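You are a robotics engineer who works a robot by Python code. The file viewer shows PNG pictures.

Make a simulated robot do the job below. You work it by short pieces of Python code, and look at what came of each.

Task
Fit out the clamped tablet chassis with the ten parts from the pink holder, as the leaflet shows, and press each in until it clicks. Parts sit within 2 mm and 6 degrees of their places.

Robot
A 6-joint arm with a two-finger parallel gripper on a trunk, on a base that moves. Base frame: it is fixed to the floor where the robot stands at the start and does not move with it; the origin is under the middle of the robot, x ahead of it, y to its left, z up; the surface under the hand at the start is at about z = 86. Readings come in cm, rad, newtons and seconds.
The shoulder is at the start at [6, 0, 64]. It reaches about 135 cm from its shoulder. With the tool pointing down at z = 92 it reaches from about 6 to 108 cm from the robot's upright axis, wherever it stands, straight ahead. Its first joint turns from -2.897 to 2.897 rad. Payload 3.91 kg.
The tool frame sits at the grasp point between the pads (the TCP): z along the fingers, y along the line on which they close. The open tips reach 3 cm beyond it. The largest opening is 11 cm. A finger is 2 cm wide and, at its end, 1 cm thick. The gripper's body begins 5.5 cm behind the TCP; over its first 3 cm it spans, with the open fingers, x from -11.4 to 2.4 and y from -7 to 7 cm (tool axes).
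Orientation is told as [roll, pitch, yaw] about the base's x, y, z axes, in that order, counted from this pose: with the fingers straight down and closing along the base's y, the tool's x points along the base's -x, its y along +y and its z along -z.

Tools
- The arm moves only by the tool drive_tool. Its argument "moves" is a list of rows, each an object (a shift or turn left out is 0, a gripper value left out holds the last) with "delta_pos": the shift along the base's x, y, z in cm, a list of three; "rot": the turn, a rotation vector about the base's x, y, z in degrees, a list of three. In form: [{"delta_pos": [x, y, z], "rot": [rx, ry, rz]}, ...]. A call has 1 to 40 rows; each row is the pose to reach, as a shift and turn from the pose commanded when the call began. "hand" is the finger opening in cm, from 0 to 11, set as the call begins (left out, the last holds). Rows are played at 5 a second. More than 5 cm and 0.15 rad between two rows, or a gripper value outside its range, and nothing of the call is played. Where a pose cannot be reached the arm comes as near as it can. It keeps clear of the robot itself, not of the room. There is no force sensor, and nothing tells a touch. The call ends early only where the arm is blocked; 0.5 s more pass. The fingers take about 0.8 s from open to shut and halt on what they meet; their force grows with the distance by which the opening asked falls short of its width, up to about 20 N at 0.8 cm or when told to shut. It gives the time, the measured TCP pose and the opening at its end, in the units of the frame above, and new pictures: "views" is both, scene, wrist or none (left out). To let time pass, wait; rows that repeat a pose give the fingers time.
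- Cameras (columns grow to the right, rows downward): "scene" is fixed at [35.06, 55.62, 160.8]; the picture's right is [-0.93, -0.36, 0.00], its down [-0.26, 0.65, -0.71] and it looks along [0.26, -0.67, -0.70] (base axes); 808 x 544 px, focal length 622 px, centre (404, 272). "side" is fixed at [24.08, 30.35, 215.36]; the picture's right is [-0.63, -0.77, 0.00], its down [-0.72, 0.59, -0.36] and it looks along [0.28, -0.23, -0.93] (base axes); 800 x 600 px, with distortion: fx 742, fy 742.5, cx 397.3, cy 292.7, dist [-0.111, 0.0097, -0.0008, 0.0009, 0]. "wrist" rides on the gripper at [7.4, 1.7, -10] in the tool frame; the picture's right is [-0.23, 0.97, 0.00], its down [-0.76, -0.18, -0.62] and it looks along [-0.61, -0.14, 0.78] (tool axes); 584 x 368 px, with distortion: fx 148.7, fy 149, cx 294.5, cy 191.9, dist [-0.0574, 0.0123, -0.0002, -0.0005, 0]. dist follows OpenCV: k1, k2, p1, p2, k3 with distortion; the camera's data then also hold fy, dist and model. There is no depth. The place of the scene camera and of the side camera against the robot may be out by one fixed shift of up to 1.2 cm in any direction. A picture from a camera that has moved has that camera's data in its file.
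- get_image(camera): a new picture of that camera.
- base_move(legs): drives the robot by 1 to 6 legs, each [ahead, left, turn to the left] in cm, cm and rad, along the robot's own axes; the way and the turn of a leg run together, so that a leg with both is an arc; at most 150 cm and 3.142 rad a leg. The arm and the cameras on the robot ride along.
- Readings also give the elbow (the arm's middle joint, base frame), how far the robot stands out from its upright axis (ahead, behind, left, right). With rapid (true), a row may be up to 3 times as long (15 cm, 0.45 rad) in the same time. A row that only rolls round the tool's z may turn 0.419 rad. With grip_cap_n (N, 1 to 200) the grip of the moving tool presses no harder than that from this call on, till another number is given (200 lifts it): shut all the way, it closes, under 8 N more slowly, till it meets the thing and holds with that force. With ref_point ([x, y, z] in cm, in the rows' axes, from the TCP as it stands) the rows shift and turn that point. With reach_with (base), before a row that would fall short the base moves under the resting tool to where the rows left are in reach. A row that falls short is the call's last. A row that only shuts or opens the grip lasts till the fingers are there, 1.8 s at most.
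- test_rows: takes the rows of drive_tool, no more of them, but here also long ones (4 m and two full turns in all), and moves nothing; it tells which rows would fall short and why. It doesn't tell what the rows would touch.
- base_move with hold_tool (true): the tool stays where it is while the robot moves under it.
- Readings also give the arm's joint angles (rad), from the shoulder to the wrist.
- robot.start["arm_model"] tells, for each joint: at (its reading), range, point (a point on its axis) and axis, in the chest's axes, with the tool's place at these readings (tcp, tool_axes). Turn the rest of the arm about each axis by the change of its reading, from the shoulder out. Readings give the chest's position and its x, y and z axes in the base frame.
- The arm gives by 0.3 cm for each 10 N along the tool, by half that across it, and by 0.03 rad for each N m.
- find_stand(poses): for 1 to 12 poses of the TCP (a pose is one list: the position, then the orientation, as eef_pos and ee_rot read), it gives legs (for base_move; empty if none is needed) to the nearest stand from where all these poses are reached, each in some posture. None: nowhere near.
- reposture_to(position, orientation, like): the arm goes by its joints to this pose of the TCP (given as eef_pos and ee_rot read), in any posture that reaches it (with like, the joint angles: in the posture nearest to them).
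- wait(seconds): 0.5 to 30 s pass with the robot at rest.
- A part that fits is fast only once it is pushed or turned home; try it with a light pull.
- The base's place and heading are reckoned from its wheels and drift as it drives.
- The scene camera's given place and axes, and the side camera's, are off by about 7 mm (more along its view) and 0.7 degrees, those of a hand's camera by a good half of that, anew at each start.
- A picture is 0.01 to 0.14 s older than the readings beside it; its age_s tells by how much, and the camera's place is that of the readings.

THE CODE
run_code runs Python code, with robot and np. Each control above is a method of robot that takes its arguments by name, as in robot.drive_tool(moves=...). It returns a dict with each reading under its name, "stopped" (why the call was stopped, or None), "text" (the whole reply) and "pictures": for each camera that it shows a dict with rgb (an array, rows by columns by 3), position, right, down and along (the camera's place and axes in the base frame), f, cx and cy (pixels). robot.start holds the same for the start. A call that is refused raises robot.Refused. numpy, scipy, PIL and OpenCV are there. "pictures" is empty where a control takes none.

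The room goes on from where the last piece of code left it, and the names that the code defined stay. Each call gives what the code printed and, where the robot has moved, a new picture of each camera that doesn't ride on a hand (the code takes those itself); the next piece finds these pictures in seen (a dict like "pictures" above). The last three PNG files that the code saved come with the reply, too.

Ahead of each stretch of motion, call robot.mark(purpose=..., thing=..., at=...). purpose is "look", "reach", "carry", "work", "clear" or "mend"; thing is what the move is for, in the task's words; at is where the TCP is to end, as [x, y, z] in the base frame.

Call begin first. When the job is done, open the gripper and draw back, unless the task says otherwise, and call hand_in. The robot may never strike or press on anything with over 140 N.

Request:
begin()

```text
The code runs in /workdir/runs/start0.
t: 0.0
eef_pos: [53.96, -27.03, 111.88]
ee_rot: [-0.001, 0.002, 0.0]
width: 11.01
joint angles: [0.513, -0.068, 0.0, 1.555, 0.0, 1.655, -0.513]
elbow: [6.49, -0.51, 123.34]
robot x, y, heading: [-0.26, -0.02, -0.003]
stands out: [65.7, 30.5, 30.5, 34.0]
chest position: [6.23, 0.05, 63.92]
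chest axes: [[1.0, 0.0, -0.0025], [0.0, 1.0, 0.0008], [0.0025, -0.0008, 1.0]]
at 0 s; pictures: scene, side
```

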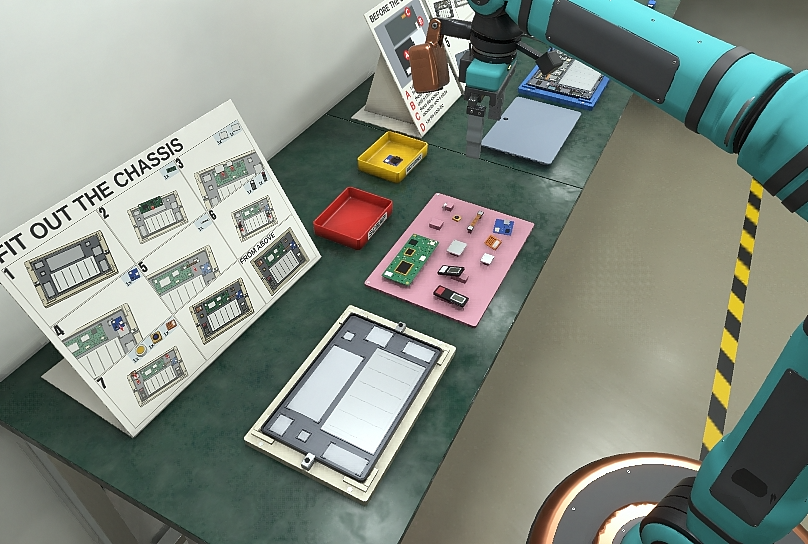

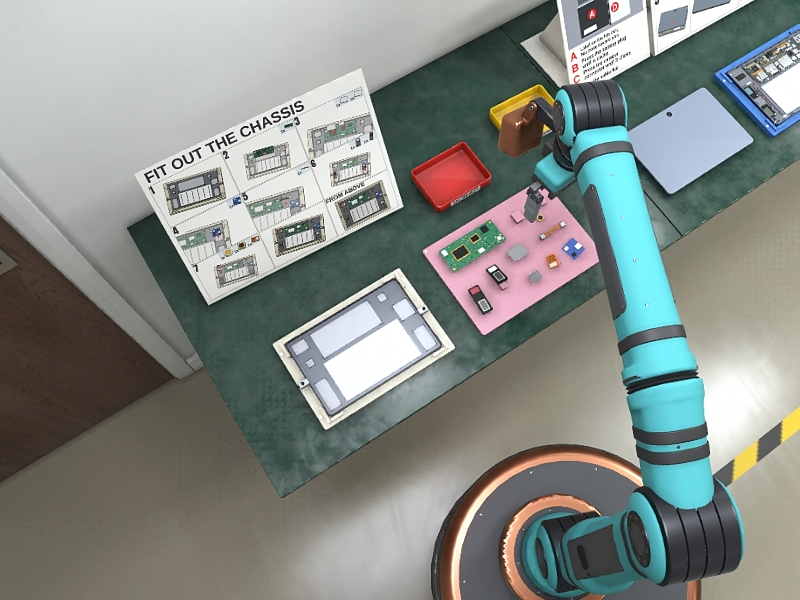

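```python
import numpy as np, cv2, os
from PIL import Image
print(os.getcwd())
print({k:(v if k not in('pictures','text') else None) for k,v in robot.start.items()})
P={}
for c in ['scene','side','wrist']:
    r=robot.get_image(camera=c)
    p=r['pictures'][c]; P[c]=p
    print(c,{k:v for k,v in p.items() if k!='rgb'})
    Image.fromarray(p['rgb']).save(f'{c}0.png')
def crop(img,x0,y0,x1,y1,s,name):
    a=cv2.resize(img[y0:y1,x0:x1],None,fx=s,fy=s,interpolation=cv2.INTER_CUBIC)
    Image.fromarray(a).save(name)
crop(P['scene']['rgb'],0,90,330,440,4,'a.png')
crop(P['side']['rgb'],125,60,415,310,5,'b.png')
crop(P['wrist']['rgb'],0,0,584,368,2.5,'c.png')
```

```text
/workdir/runs/start0
{'stopped': None, 'text': None, 't': 0.0, 'eef_pos': [53.96, -27.03, 111.88], 'ee_rot': [-0.001, 0.002, 0.0], 'width': 11.01, 'joint angles': [0.513, -0.068, 0.0, 1.555, 0.0, 1.655, -0.513], 'elbow': [6.49, -0.51, 123.34], 'robot x, y, heading': [-0.26, -0.02, -0.003], 'stands out': [65.7, 30.5, 30.5, 34.0], 'chest position': [6.23, 0.05, 63.92], 'chest axes': [[1.0, 0.0, -0.0025], [0.0, 1.0, 0.0008], [0.0025, -0.0008, 1.0]], 'pictures': None, 'arm_model': {'at': [0.5133, -0.06824, 0.0, 1.55474, 0.00052, 1.65387, -0.5133], 'range': [[-2.86234, 2.86234], [-1.46608, 2.05949], [0.0, 0.0], [0.03491, 2.56563], [-2.86234, 2.86234], [-2.00713, 2.00713], [-3.00197, 3.00197]], 'point': [[-0.12, 0.04, -14.93], [-0.16, 0.05, 0.07], [-1.26, 0.66, 17.81], [0.19, -0.18, 59.53], [15.04, -8.55, 65.65], [47.33, -26.75, 68.88], [47.36, -26.76, 61.88]], 'axis': [[0.0025, -0.0008, -1.0], [0.491, 0.8711, 0.0005], [0.0, 0.0, 0.0], [0.491, 0.8711, 0.0005], [0.8678, -0.4892, 0.0867], [0.491, 0.8712, 0.001], [0.0038, -0.001, -1.0]], 'slides': [False, False, False, False, False, False, False], 'tcp': [47.41, -26.77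, 48.38], 'tool_axes': [[-1.0, 0.0, -0.0038], [0.0, 1.0, -0.001], [0.0038, -0.001, -1.0]]}}
scene {'position': array([ 35.06,  55.62, 160.8 ]), 'right': array([-0.9312, -0.3644,  0.    ]), 'down': array([-0.255 ,  0.6516, -0.7144]), 'along': array([ 0.2603, -0.6653, -0.6997]), 'f': 621.6, 'cx': 404.0, 'cy': 272.0, 'age_s': 0.099}
side {'position': array([ 24.08,  30.35, 215.36]), 'right': array([-0.6326, -0.7744,  0.    ]), 'down': array([-0.7217,  0.5895, -0.3628]), 'along': array([ 0.281 , -0.2295, -0.9319]), 'f': 742.0, 'cx': 397.3, 'cy': 292.7, 'fy': 742.5, 'dist': array([-0.111 ,  0.0097, -0.0008,  0.0009,  0.    ]), 'model': 'radial', 'age_s': 0.112}
wrist {'position': array([ 46.56, -25.33, 121.96]), 'right': array([ 2.269e-01,  9.740e-01, -5.000e-04]), 'down': array([ 0.7633, -0.1775,  0.6212]), 'along': array([ 0.605 , -0.1413, -0.7836]), 'f': 148.7, 'cx': 294.5, 'cy': 191.9, 'fy': 149.0, 'dist': array([-0.0574,  0.0123, -0.0002, -0.0005,  0.    ]), 'model': 'radial', 'age_s': 0.038}
at 0 s; pictures: a.png, b.png, c.png
```

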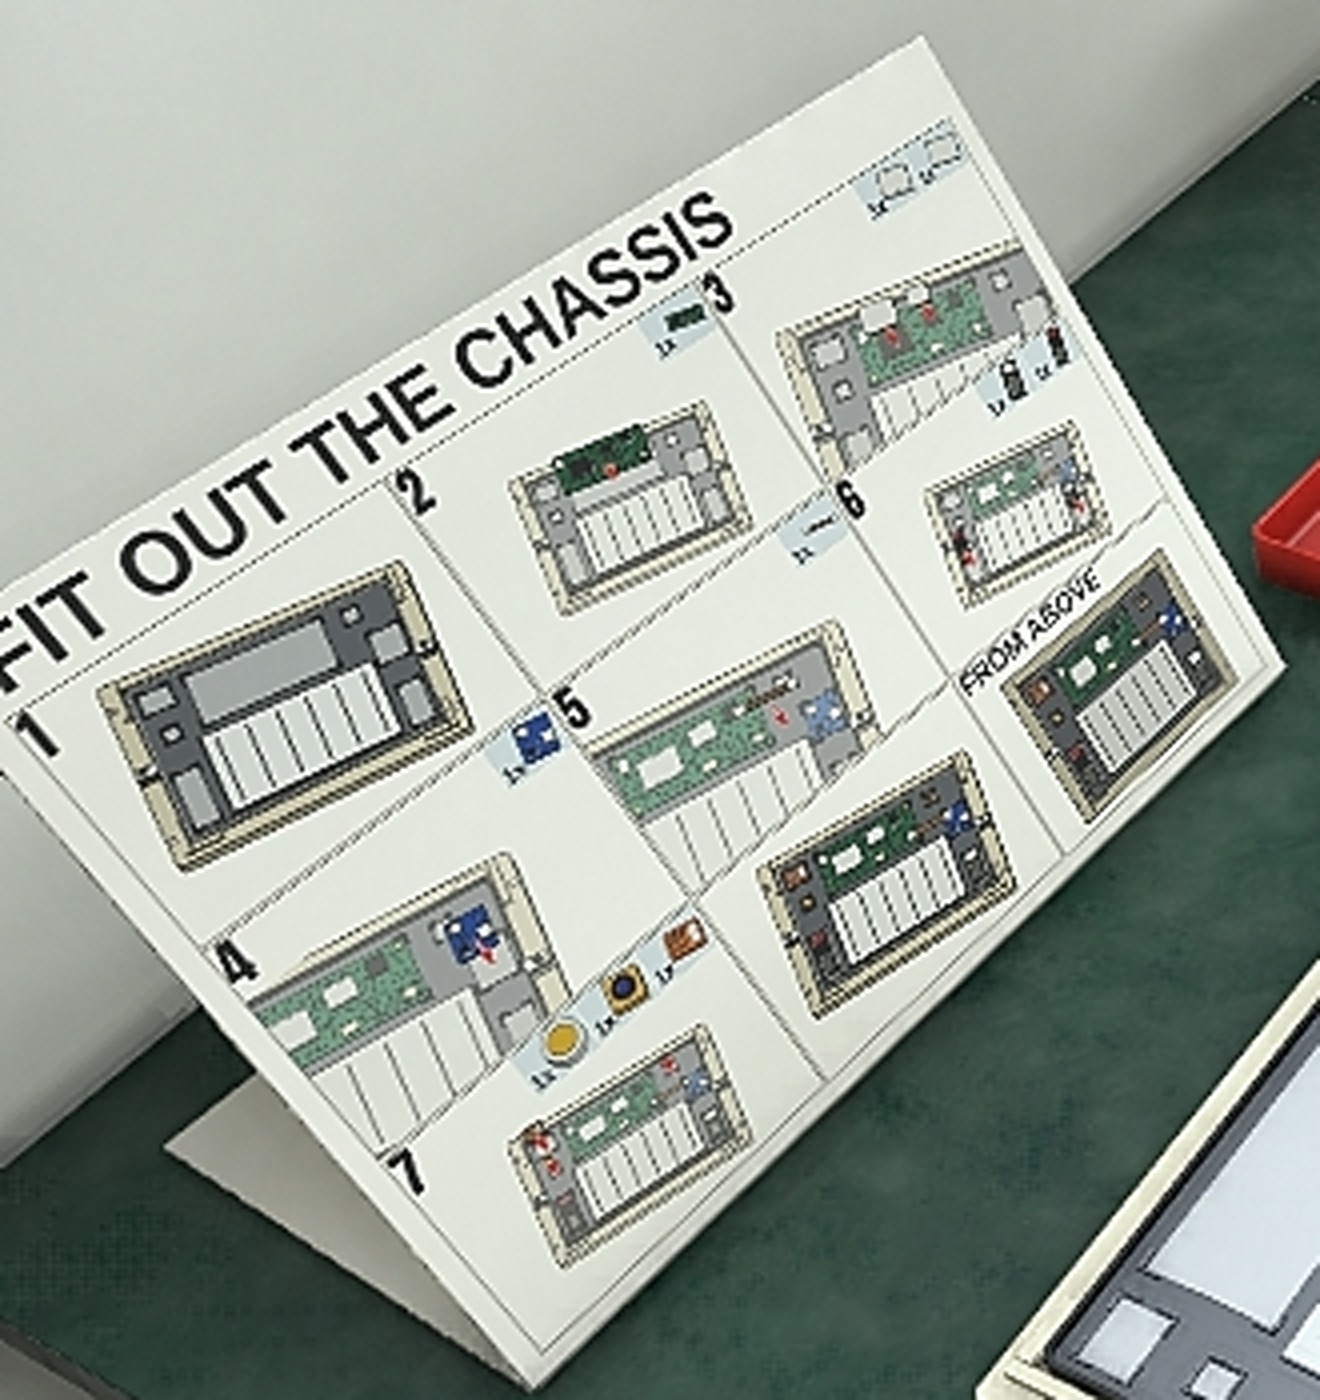

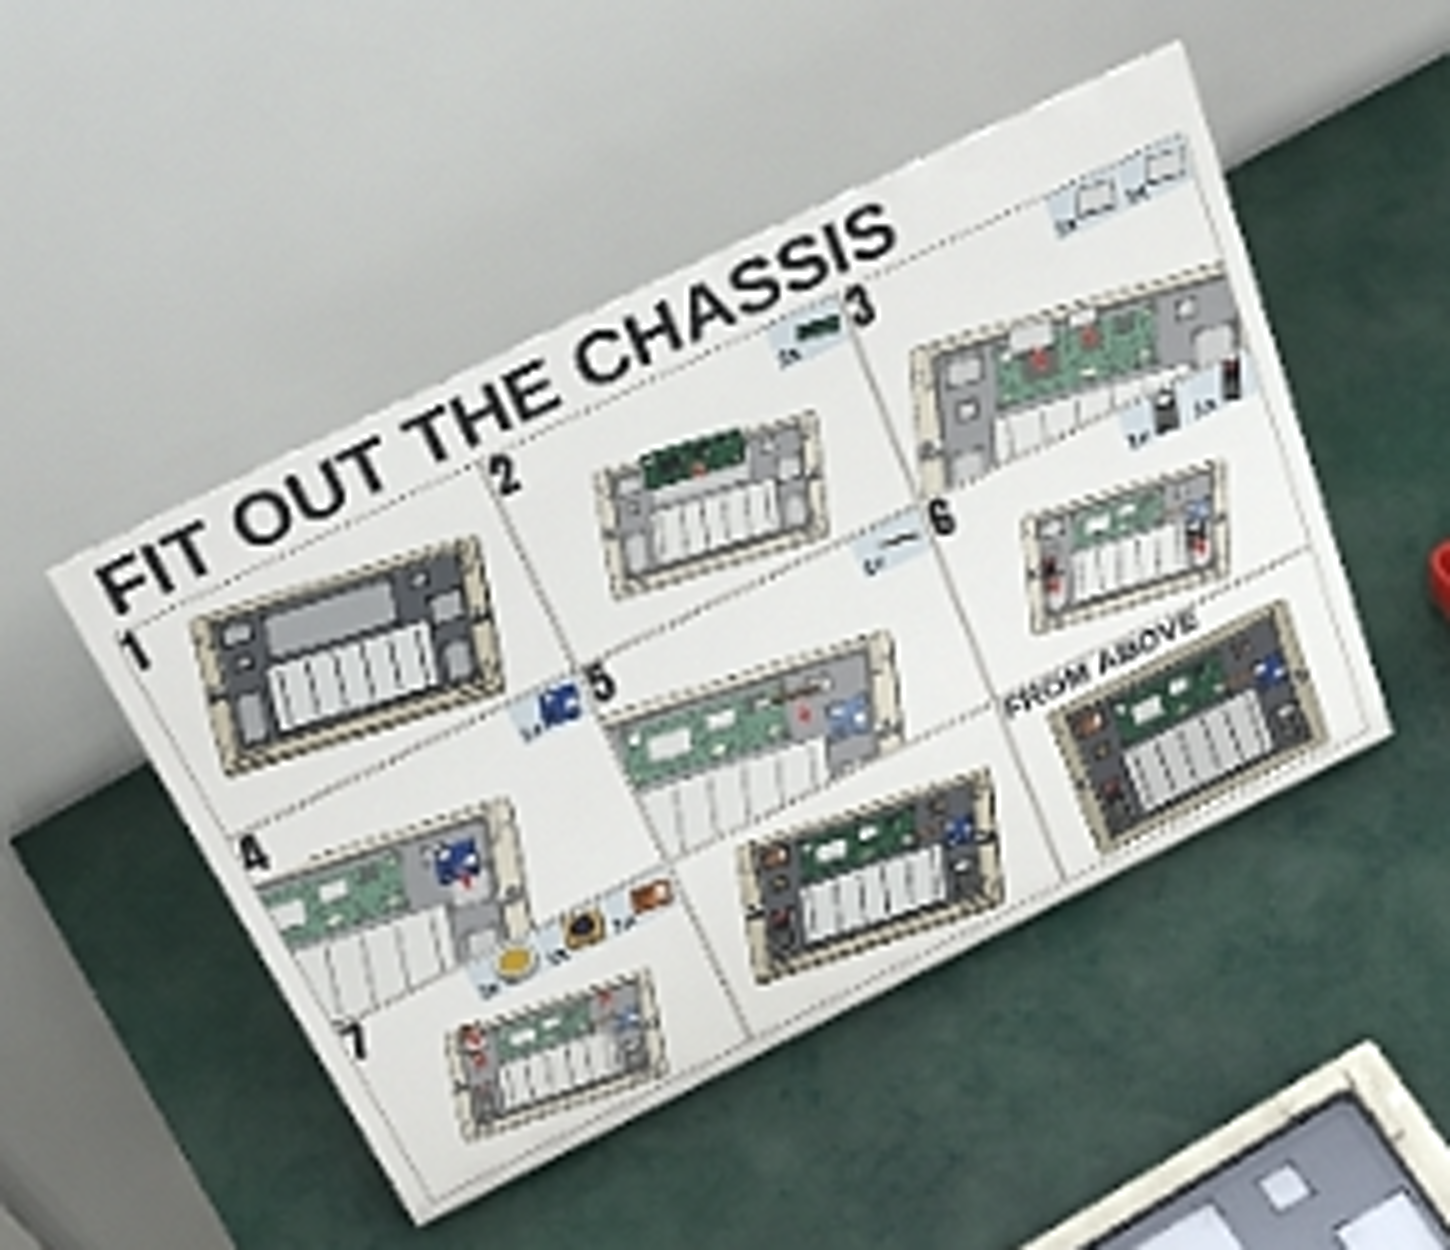

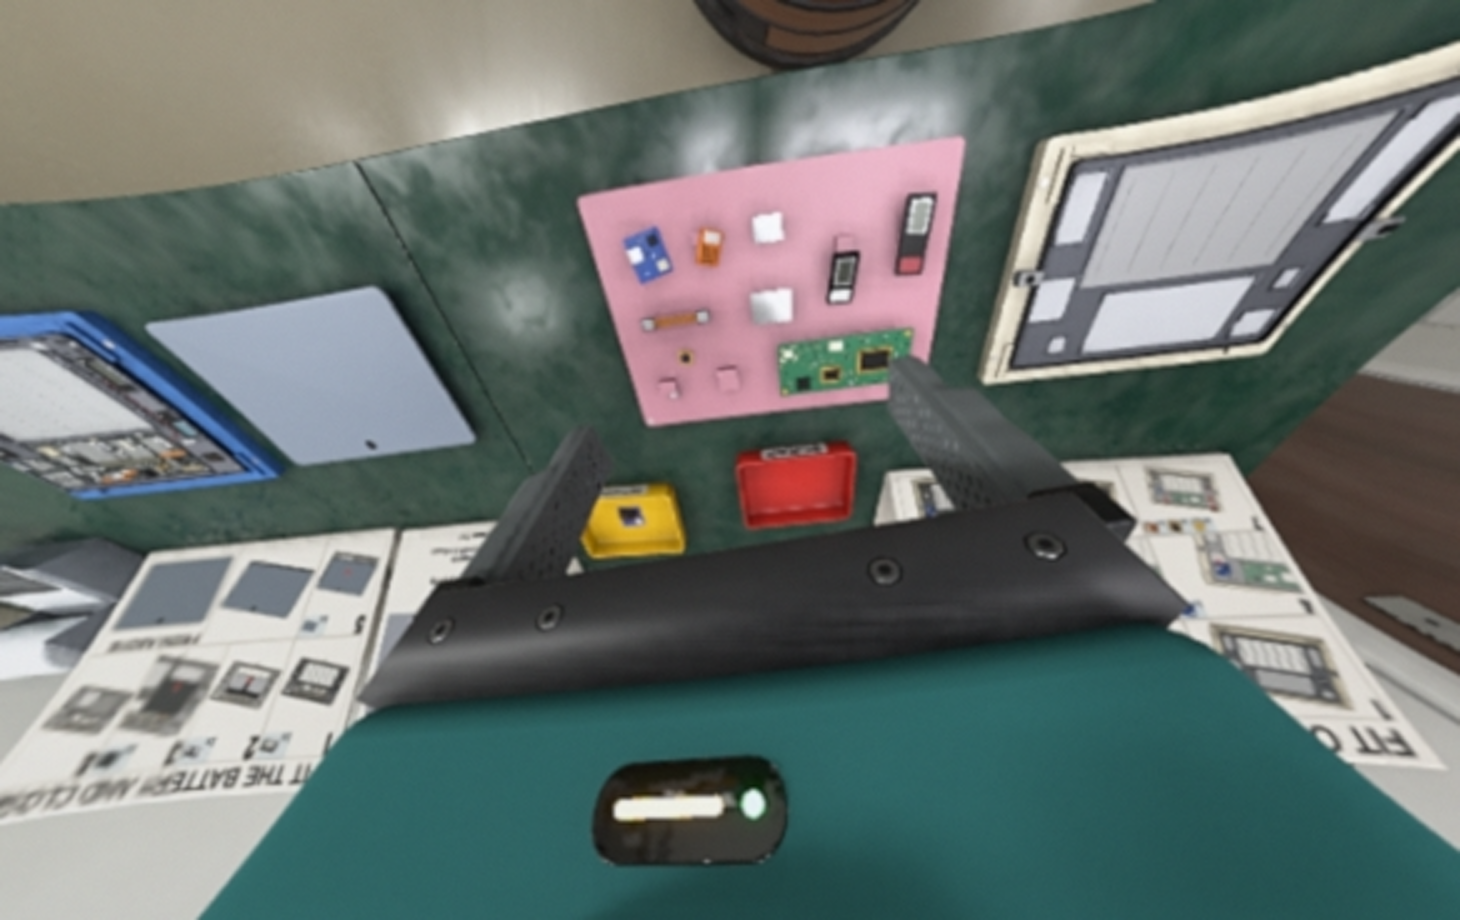

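```python
def avg(c,n=6):
    ims=[]
    for i in range(n):
        p=robot.get_image(camera=c)['pictures'][c]; ims.append(p['rgb'].astype(np.float32))
    p=dict(p); p['rgb']=np.clip(np.mean(ims,0)+.5,0,255).astype(np.uint8); p['sd']=np.std(ims,0).mean()
    return p
P0={c:avg(c) for c in ['scene','side','wrist']}
print([P0[c]['sd'] for c in P0])
crop(P0['scene']['rgb'],355,180,545,335,7,'a.png')
crop(P0['side']['rgb'],415,180,610,340,7,'b.png')
crop(P0['wrist']['rgb'],225,45,395,180,8,'c.png')
```

```text
[np.float32(0.66305804), np.float32(0.66999525), np.float32(5.539292)]
at 0 s; pictures: a.png, b.png, c.png
```

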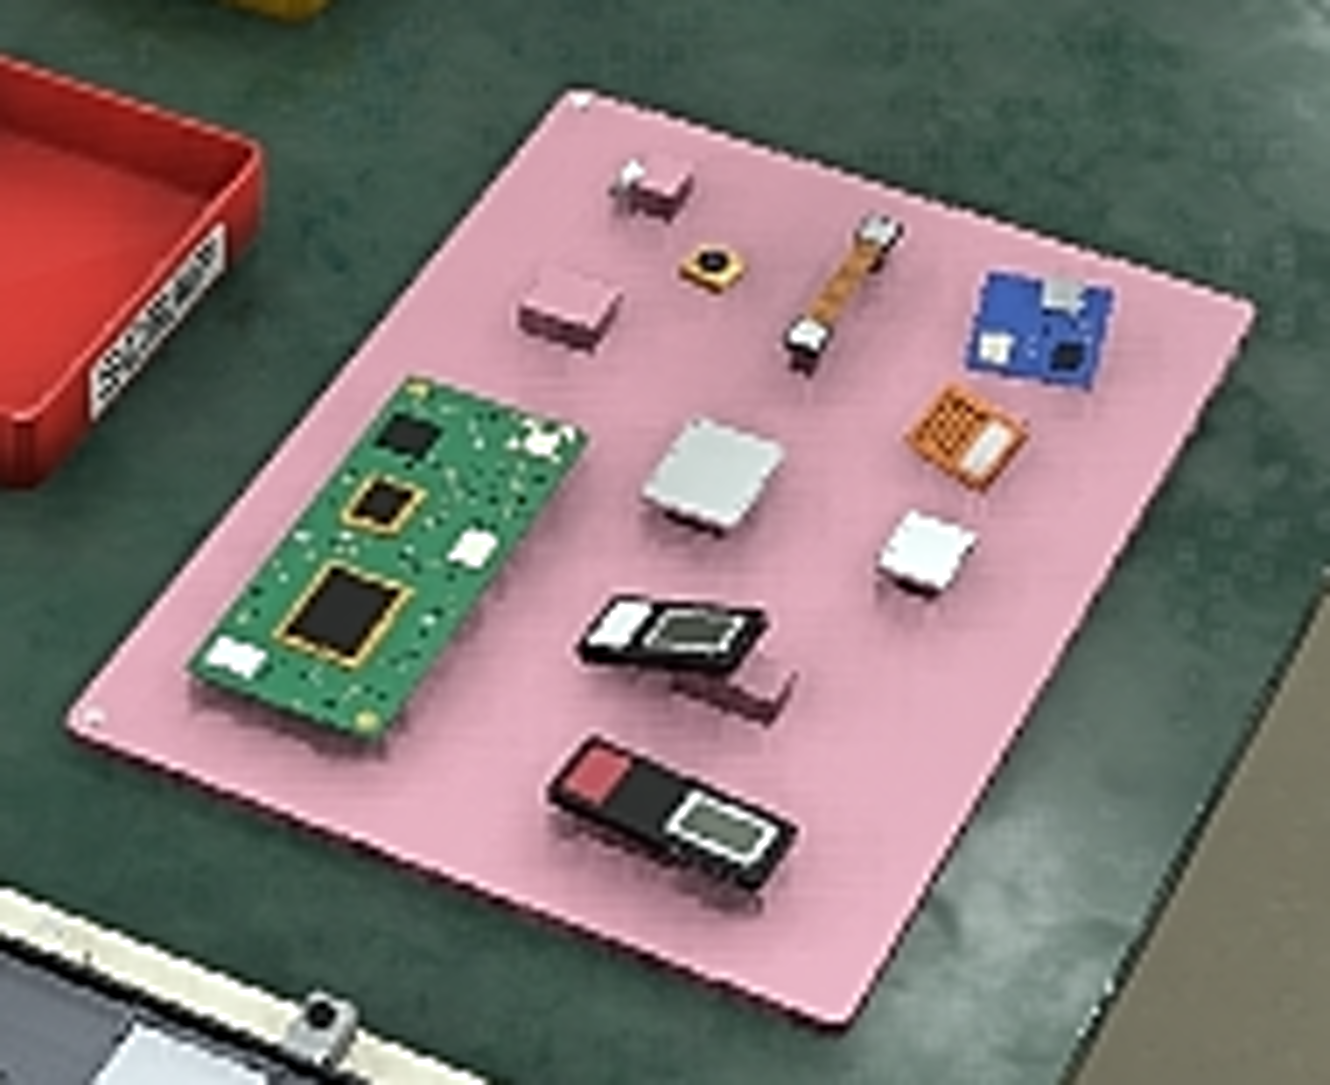

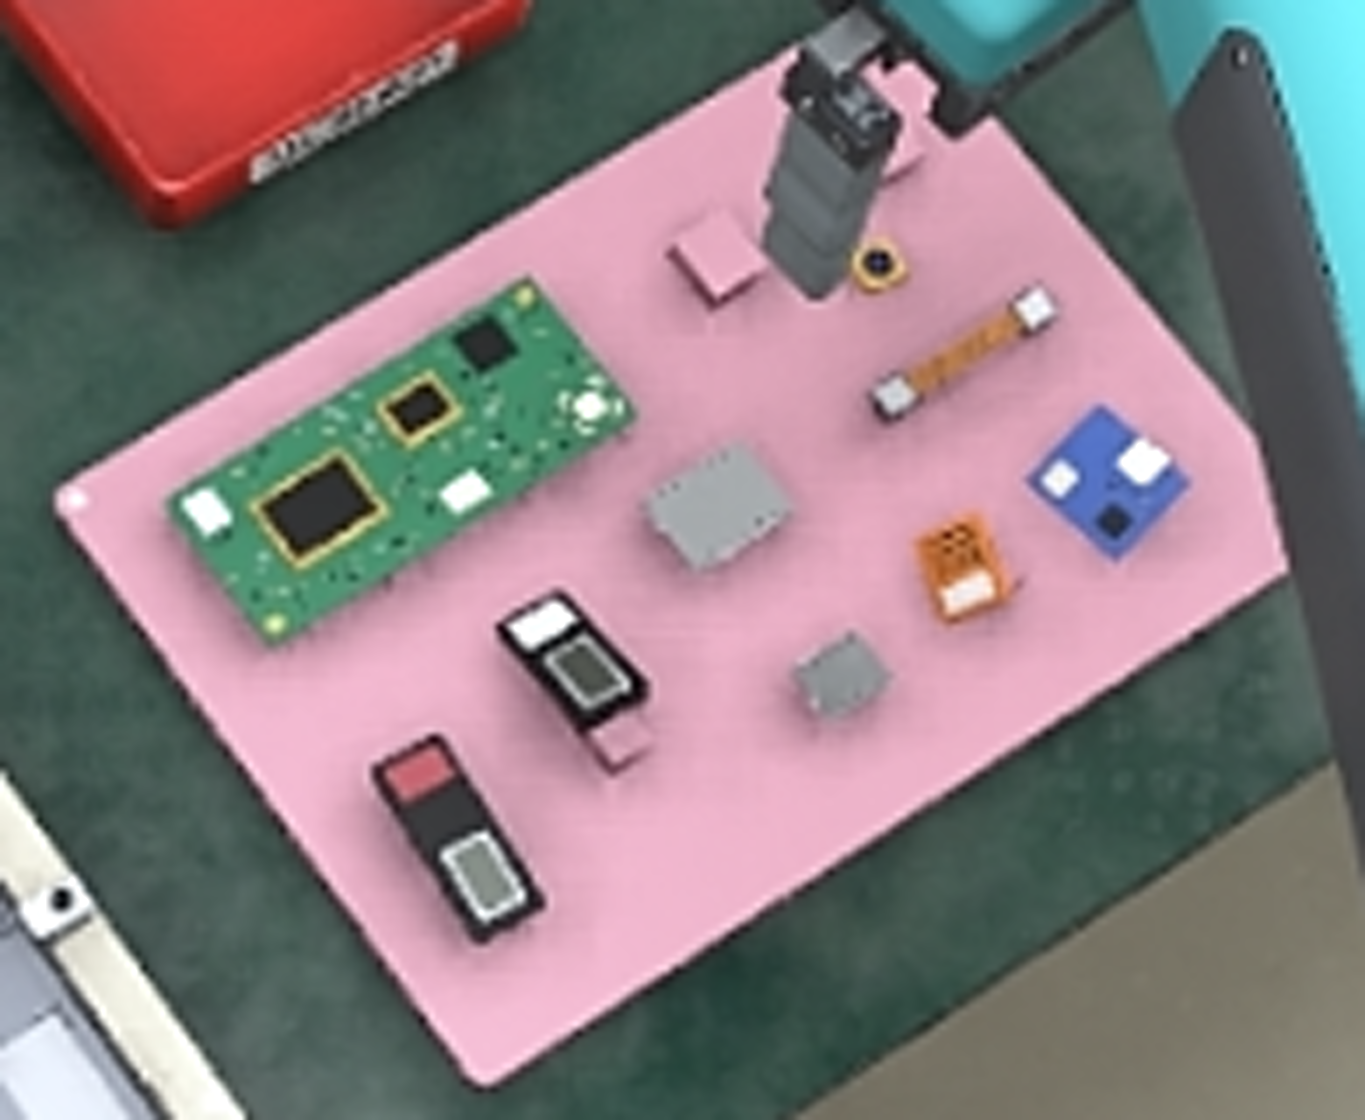

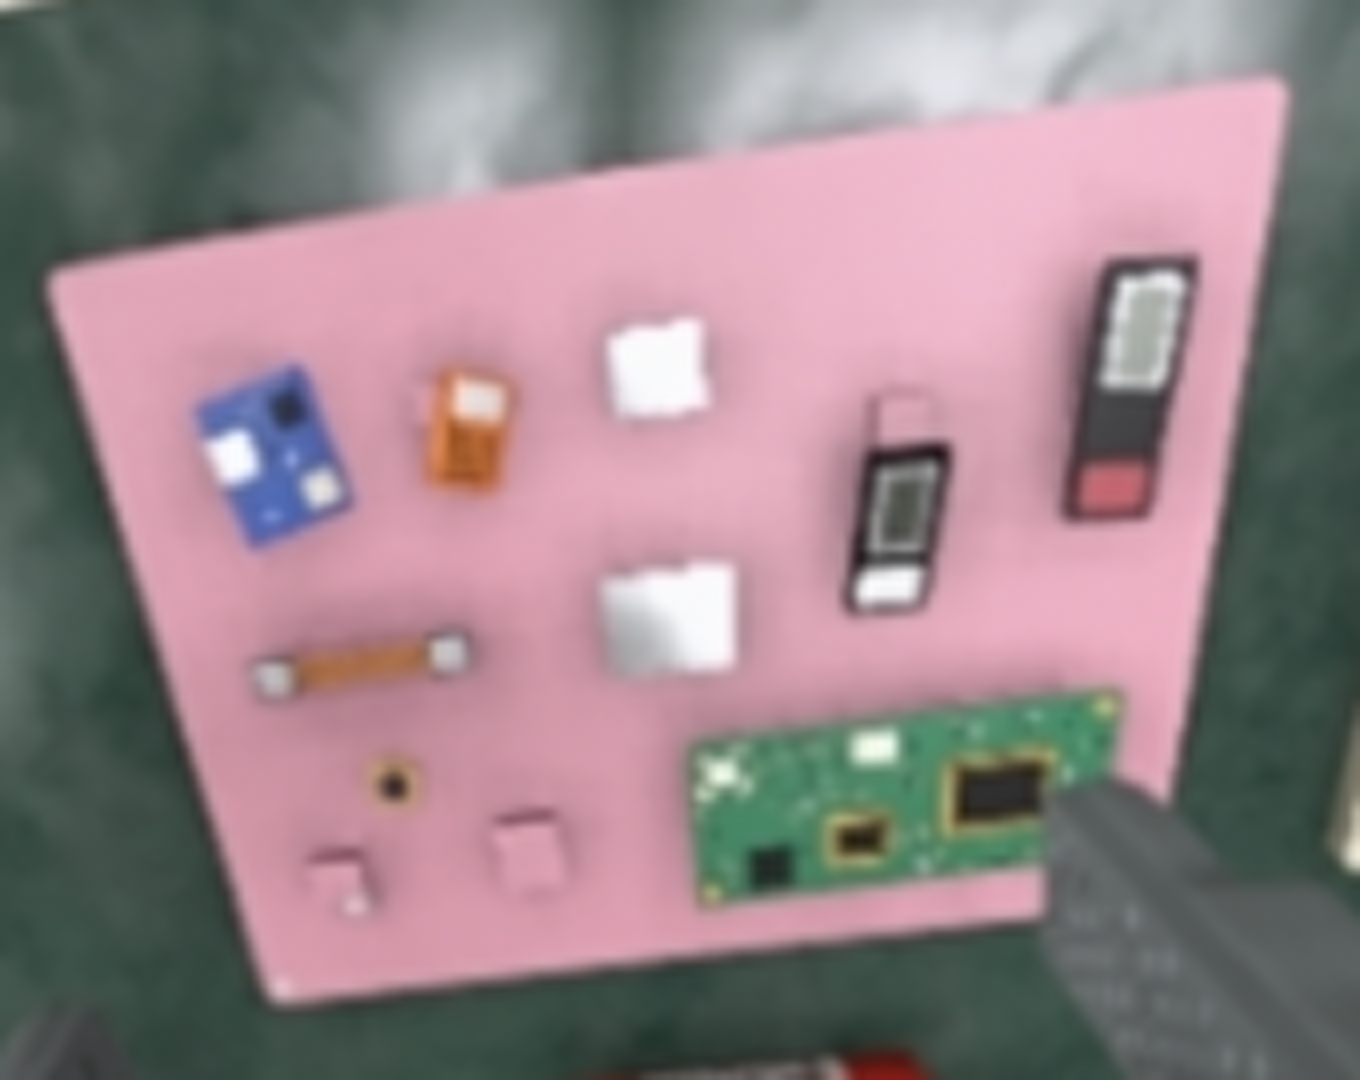

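```python
crop(P0['scene']['rgb'],235,295,465,510,6,'a.png')
crop(P0['side']['rgb'],265,260,465,440,7,'b.png')
def Kd(p):
    K=np.array([[p['f'],0,p['cx']],[0,p.get('fy',p['f']),p['cy']],[0,0,1.]])
    return K,np.array(p.get('dist',np.zeros(5)),float)
def Rc(p):
    R=np.array([p['right'],p['down'],p['along']],float)
    u,s,vt=np.linalg.svd(R); return u@vt
def proj(p,X):
    X=np.asarray(X,float); sh=X.shape[:-1]
    Y=(X.reshape(-1,3)-p['position'])@Rc(p).T
    K,d=Kd(p); x=Y[:,0]/Y[:,2]; y=Y[:,1]/Y[:,2]; r2=x*x+y*y
    f=1+d[0]*r2+d[1]*r2**2+d[4]*r2**3
    xd=x*f+2*d[2]*x*y+d[3]*(r2+2*x*x); yd=y*f+d[2]*(r2+2*y*y)+2*d[3]*x*y
    return np.stack([K[0,0]*xd+K[0,2],K[1,1]*yd+K[1,2]],-1).reshape(sh+(2,))
def ray(p,uv):
    K,d=Kd(p); uv=np.asarray(uv,float).reshape(-1,1,2)
    n=cv2.undistortPointsIter(uv,K,d,None,None,(3,100,1e-10)).reshape(-1,2)
    v=np.c_[n,np.ones(len(n))]@Rc(p); return v/np.linalg.norm(v,axis=1,keepdims=True)
def hit(p,uv,z):
    v=ray(p,uv); t=(z-p['position'][2])/v[:,2]; return p['position']+v*t[:,None]
def tri(obs):
    A=np.zeros((3,3));b=np.zeros(3)
    for p,uv in obs:
        v=ray(p,uv)[0]; M=np.eye(3)-np.outer(v,v); A+=M; b+=M@p['position']
    X=np.linalg.solve(A,b); return X,[np.round(proj(p,X)-uv,2) for p,uv in obs]
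sc,sd,wr=P0['scene'],P0['side'],P0['wrist']
# leaflet corners
L=[((230.5,99),(361.5,68)),((321,256.5),(403.5,206.5)),((133,437.5),(208.5,305))]
C=[tri([(sc,a),(sd,b)]) for a,b in L]; print(C)
TR,BR,BL=[c[0] for c in C]
def plane(p,O,U,V,w,h,interp=cv2.INTER_CUBIC):
    a,b=np.meshgrid(np.arange(w),np.arange(h))
    X=O+a[...,None]*U+b[...,None]*V
    uv=proj(p,X).astype(np.float32)
    return cv2.remap(p['rgb'],uv[...,0],uv[...,1],interp)
TL=TR+BL-BR
print(np.linalg.norm(BR-BL),np.linalg.norm(TR-BR))
Image.fromarray(plane(sc,TL,(BR-BL)/1800,(BR-TR)/1300,1800,1300,cv2.INTER_LANCZOS4)).save('c.png')
```

```text
[(array([ 91.31918015, -16.06530153, 112.56741841]), [array([3.56, 0.93]), array([-2.74, -1.64])]), (array([ 77.13098236, -13.7903296 ,  86.01767627]), [array([4.14, 1.13]), array([-3.01, -2.35])]), (array([83.69203831, 27.85021578, 87.29057069]), [array([6.24, 0.27]), array([-3.81, -1.73])])]
42.173483788267625 30.188893021123313
at 0 s; pictures: a.png, b.png, c.png
```

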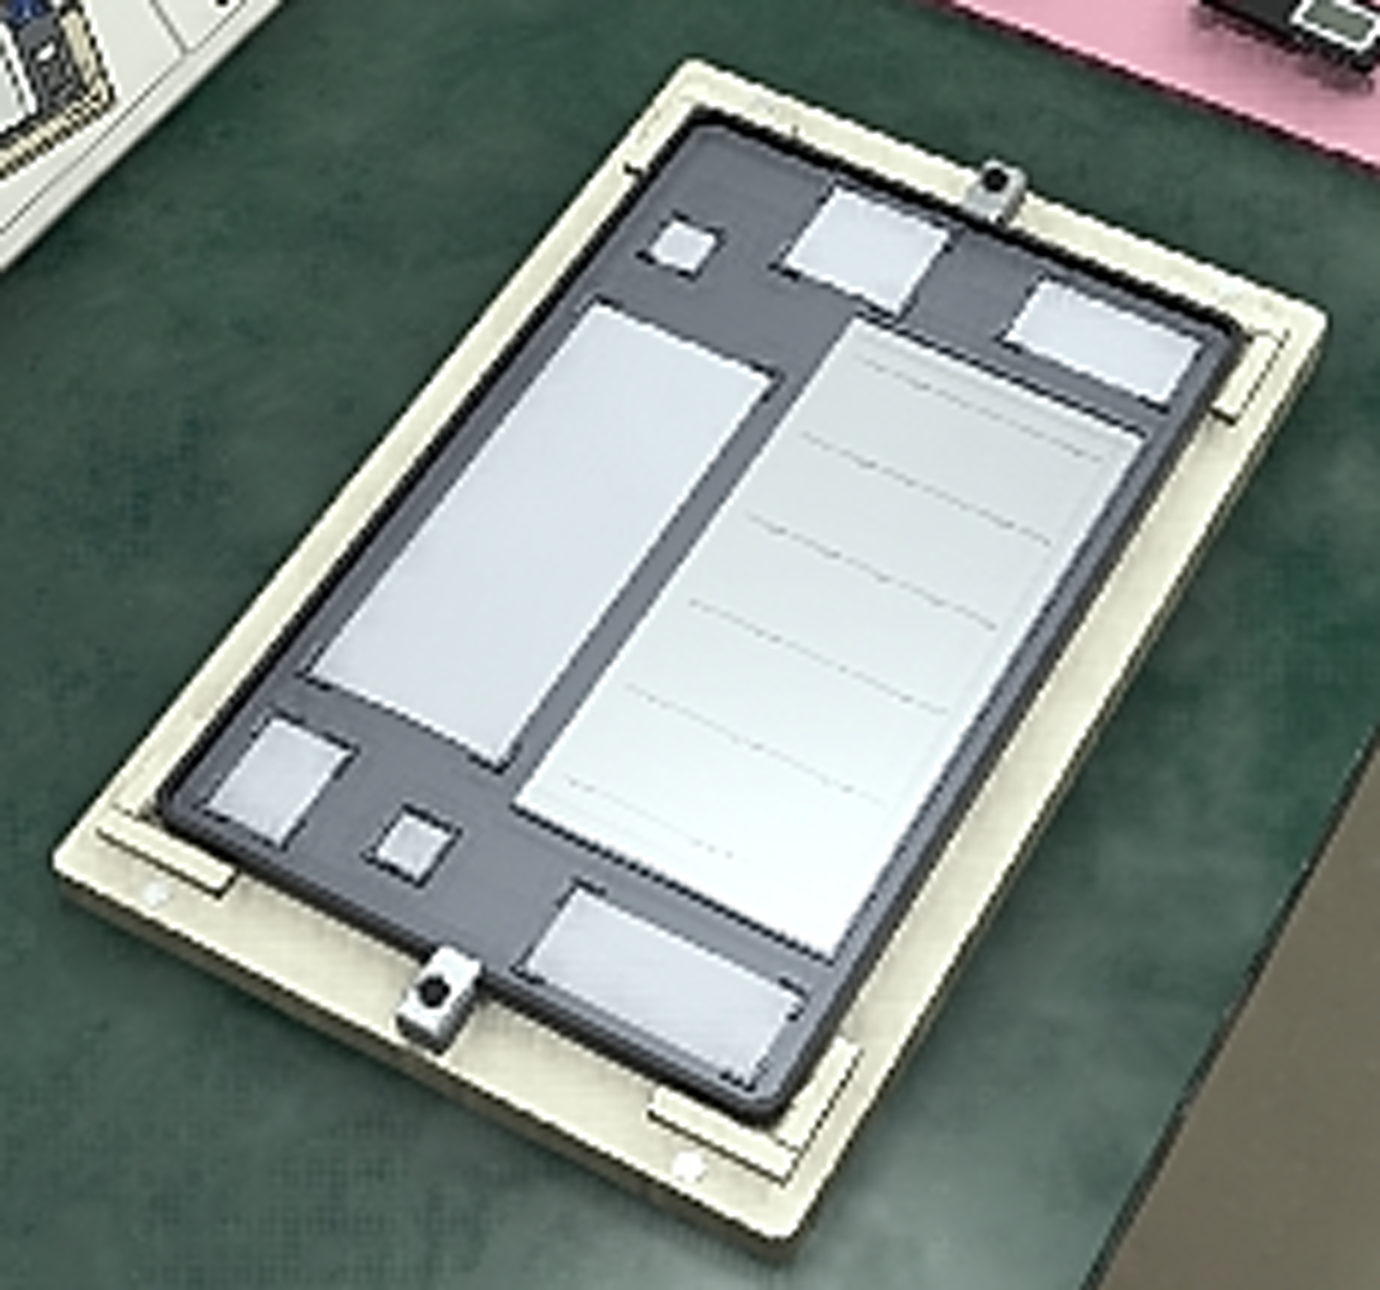

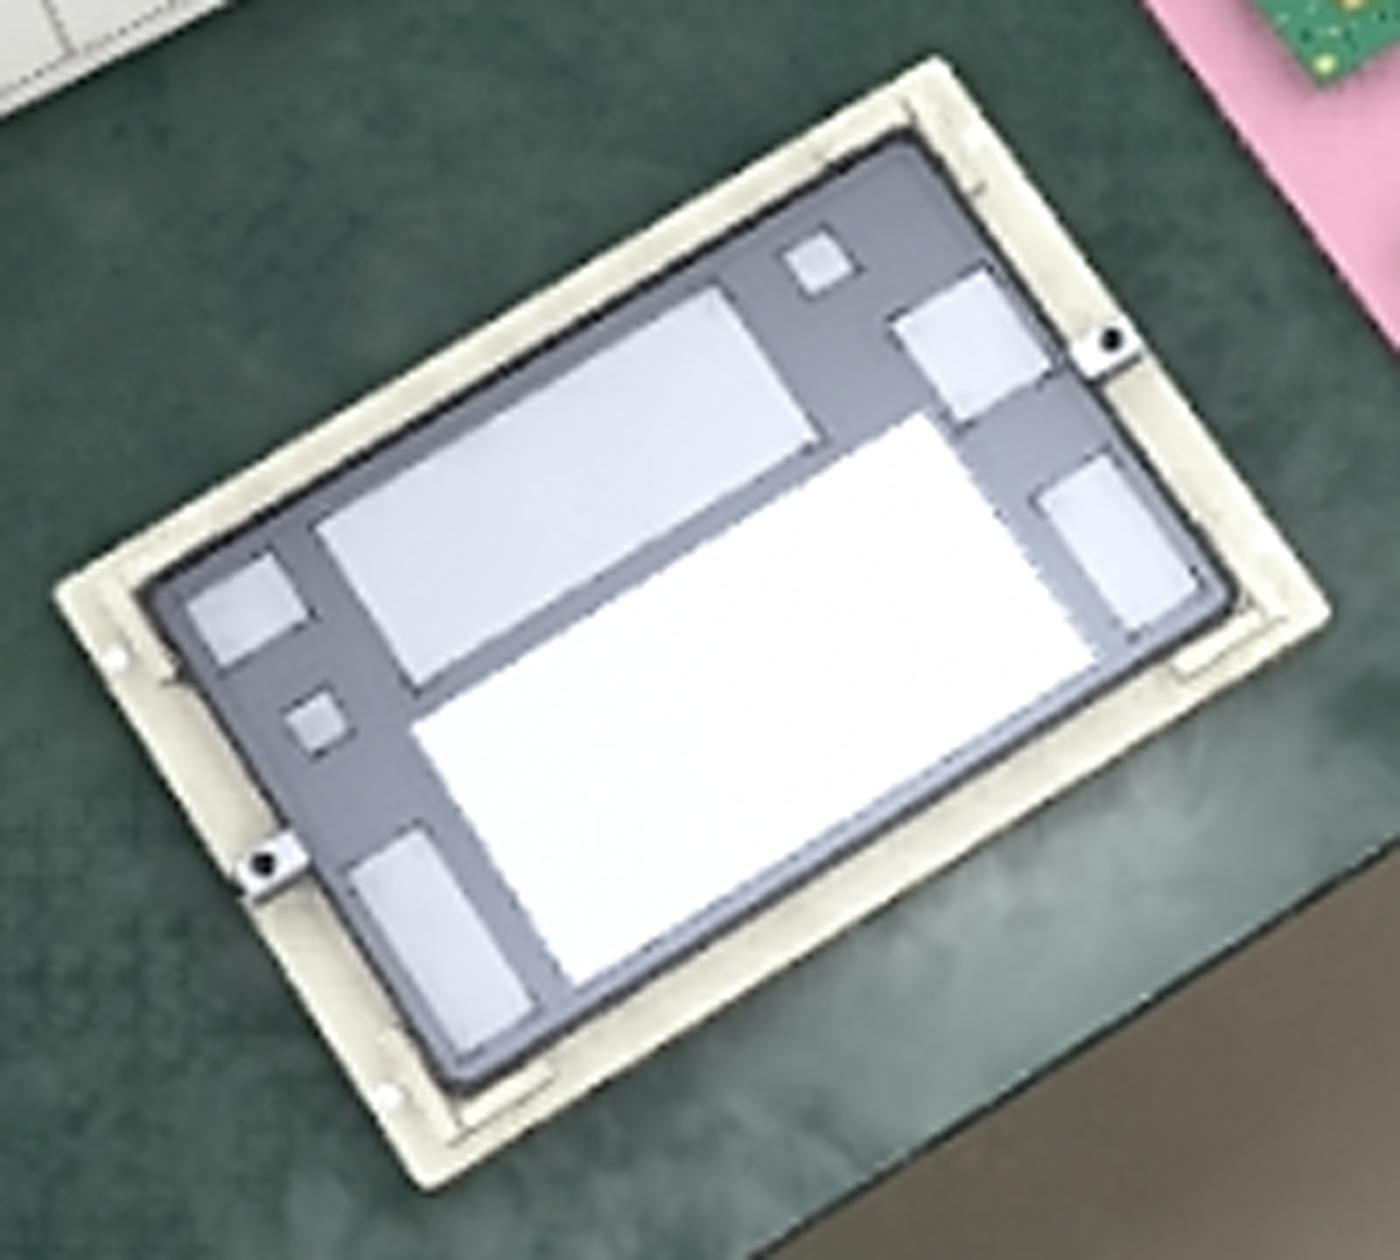

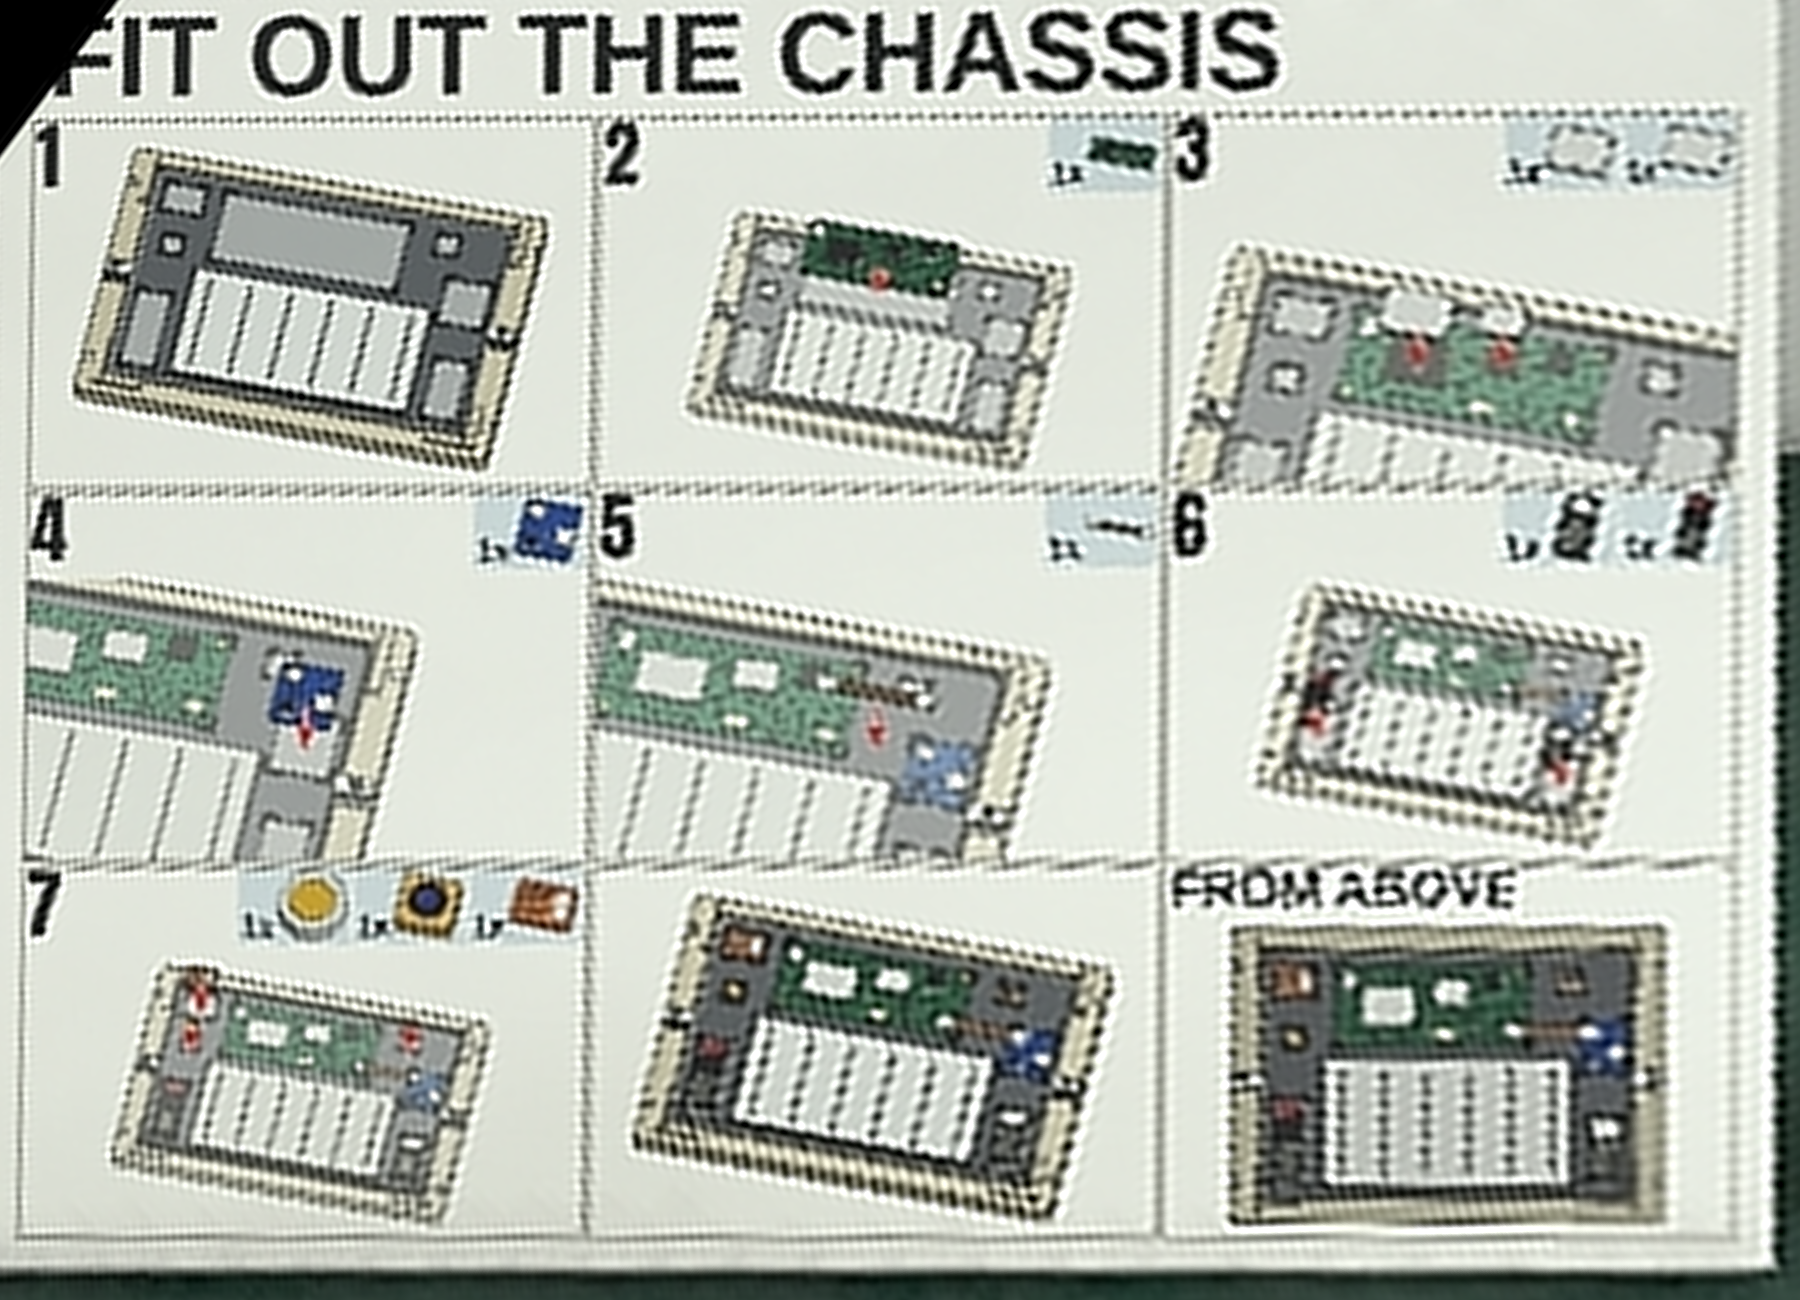

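```python
from PIL import ImageDraw
def top(p,x0,x1,y0,y1,z,s,grid=1,name=None,interp=cv2.INTER_CUBIC):
    # picture: up=+x, left=+y ; s px per cm
    w=int((y1-y0)*s);h=int((x1-x0)*s)
    im=plane(p,np.array([x1,y1,z],float),np.array([0,-1/s,0]),np.array([-1/s,0,0]),w,h,interp)
    I=Image.fromarray(im)
    if grid:
        d=ImageDraw.Draw(I)
        for x in np.arange(np.ceil(x0/grid)*grid,x1,grid):
            d.line([(0,(x1-x)*s),(8,(x1-x)*s)],fill=(255,255,0)); d.text((10,(x1-x)*s-5),f'{x:g}',fill=(255,255,0))
            for y in np.arange(np.ceil(y0/grid)*grid,y1,grid):
                u,v=(y1-y)*s,(x1-x)*s; d.ellipse([u-1,v-1,u+1,v+1],fill=(0,255,255))
        for y in np.arange(np.ceil(y0/grid)*grid,y1,grid):
            d.line([((y1-y)*s,0),((y1-y)*s,8)],fill=(255,255,0)); d.text(((y1-y)*s-8,10),f'{y:g}',fill=(255,255,0))
    if name: I.save(name)
    return np.array(I)
top(sc,38,72,-42,25,87,24,2,'a.png');top(sd,38,72,-42,25,87,24,2,'b.png');top(wr,38,72,-42,25,87,24,2,'c.png');
```

```text
at 0 s; pictures: a.png, b.png, c.png
```

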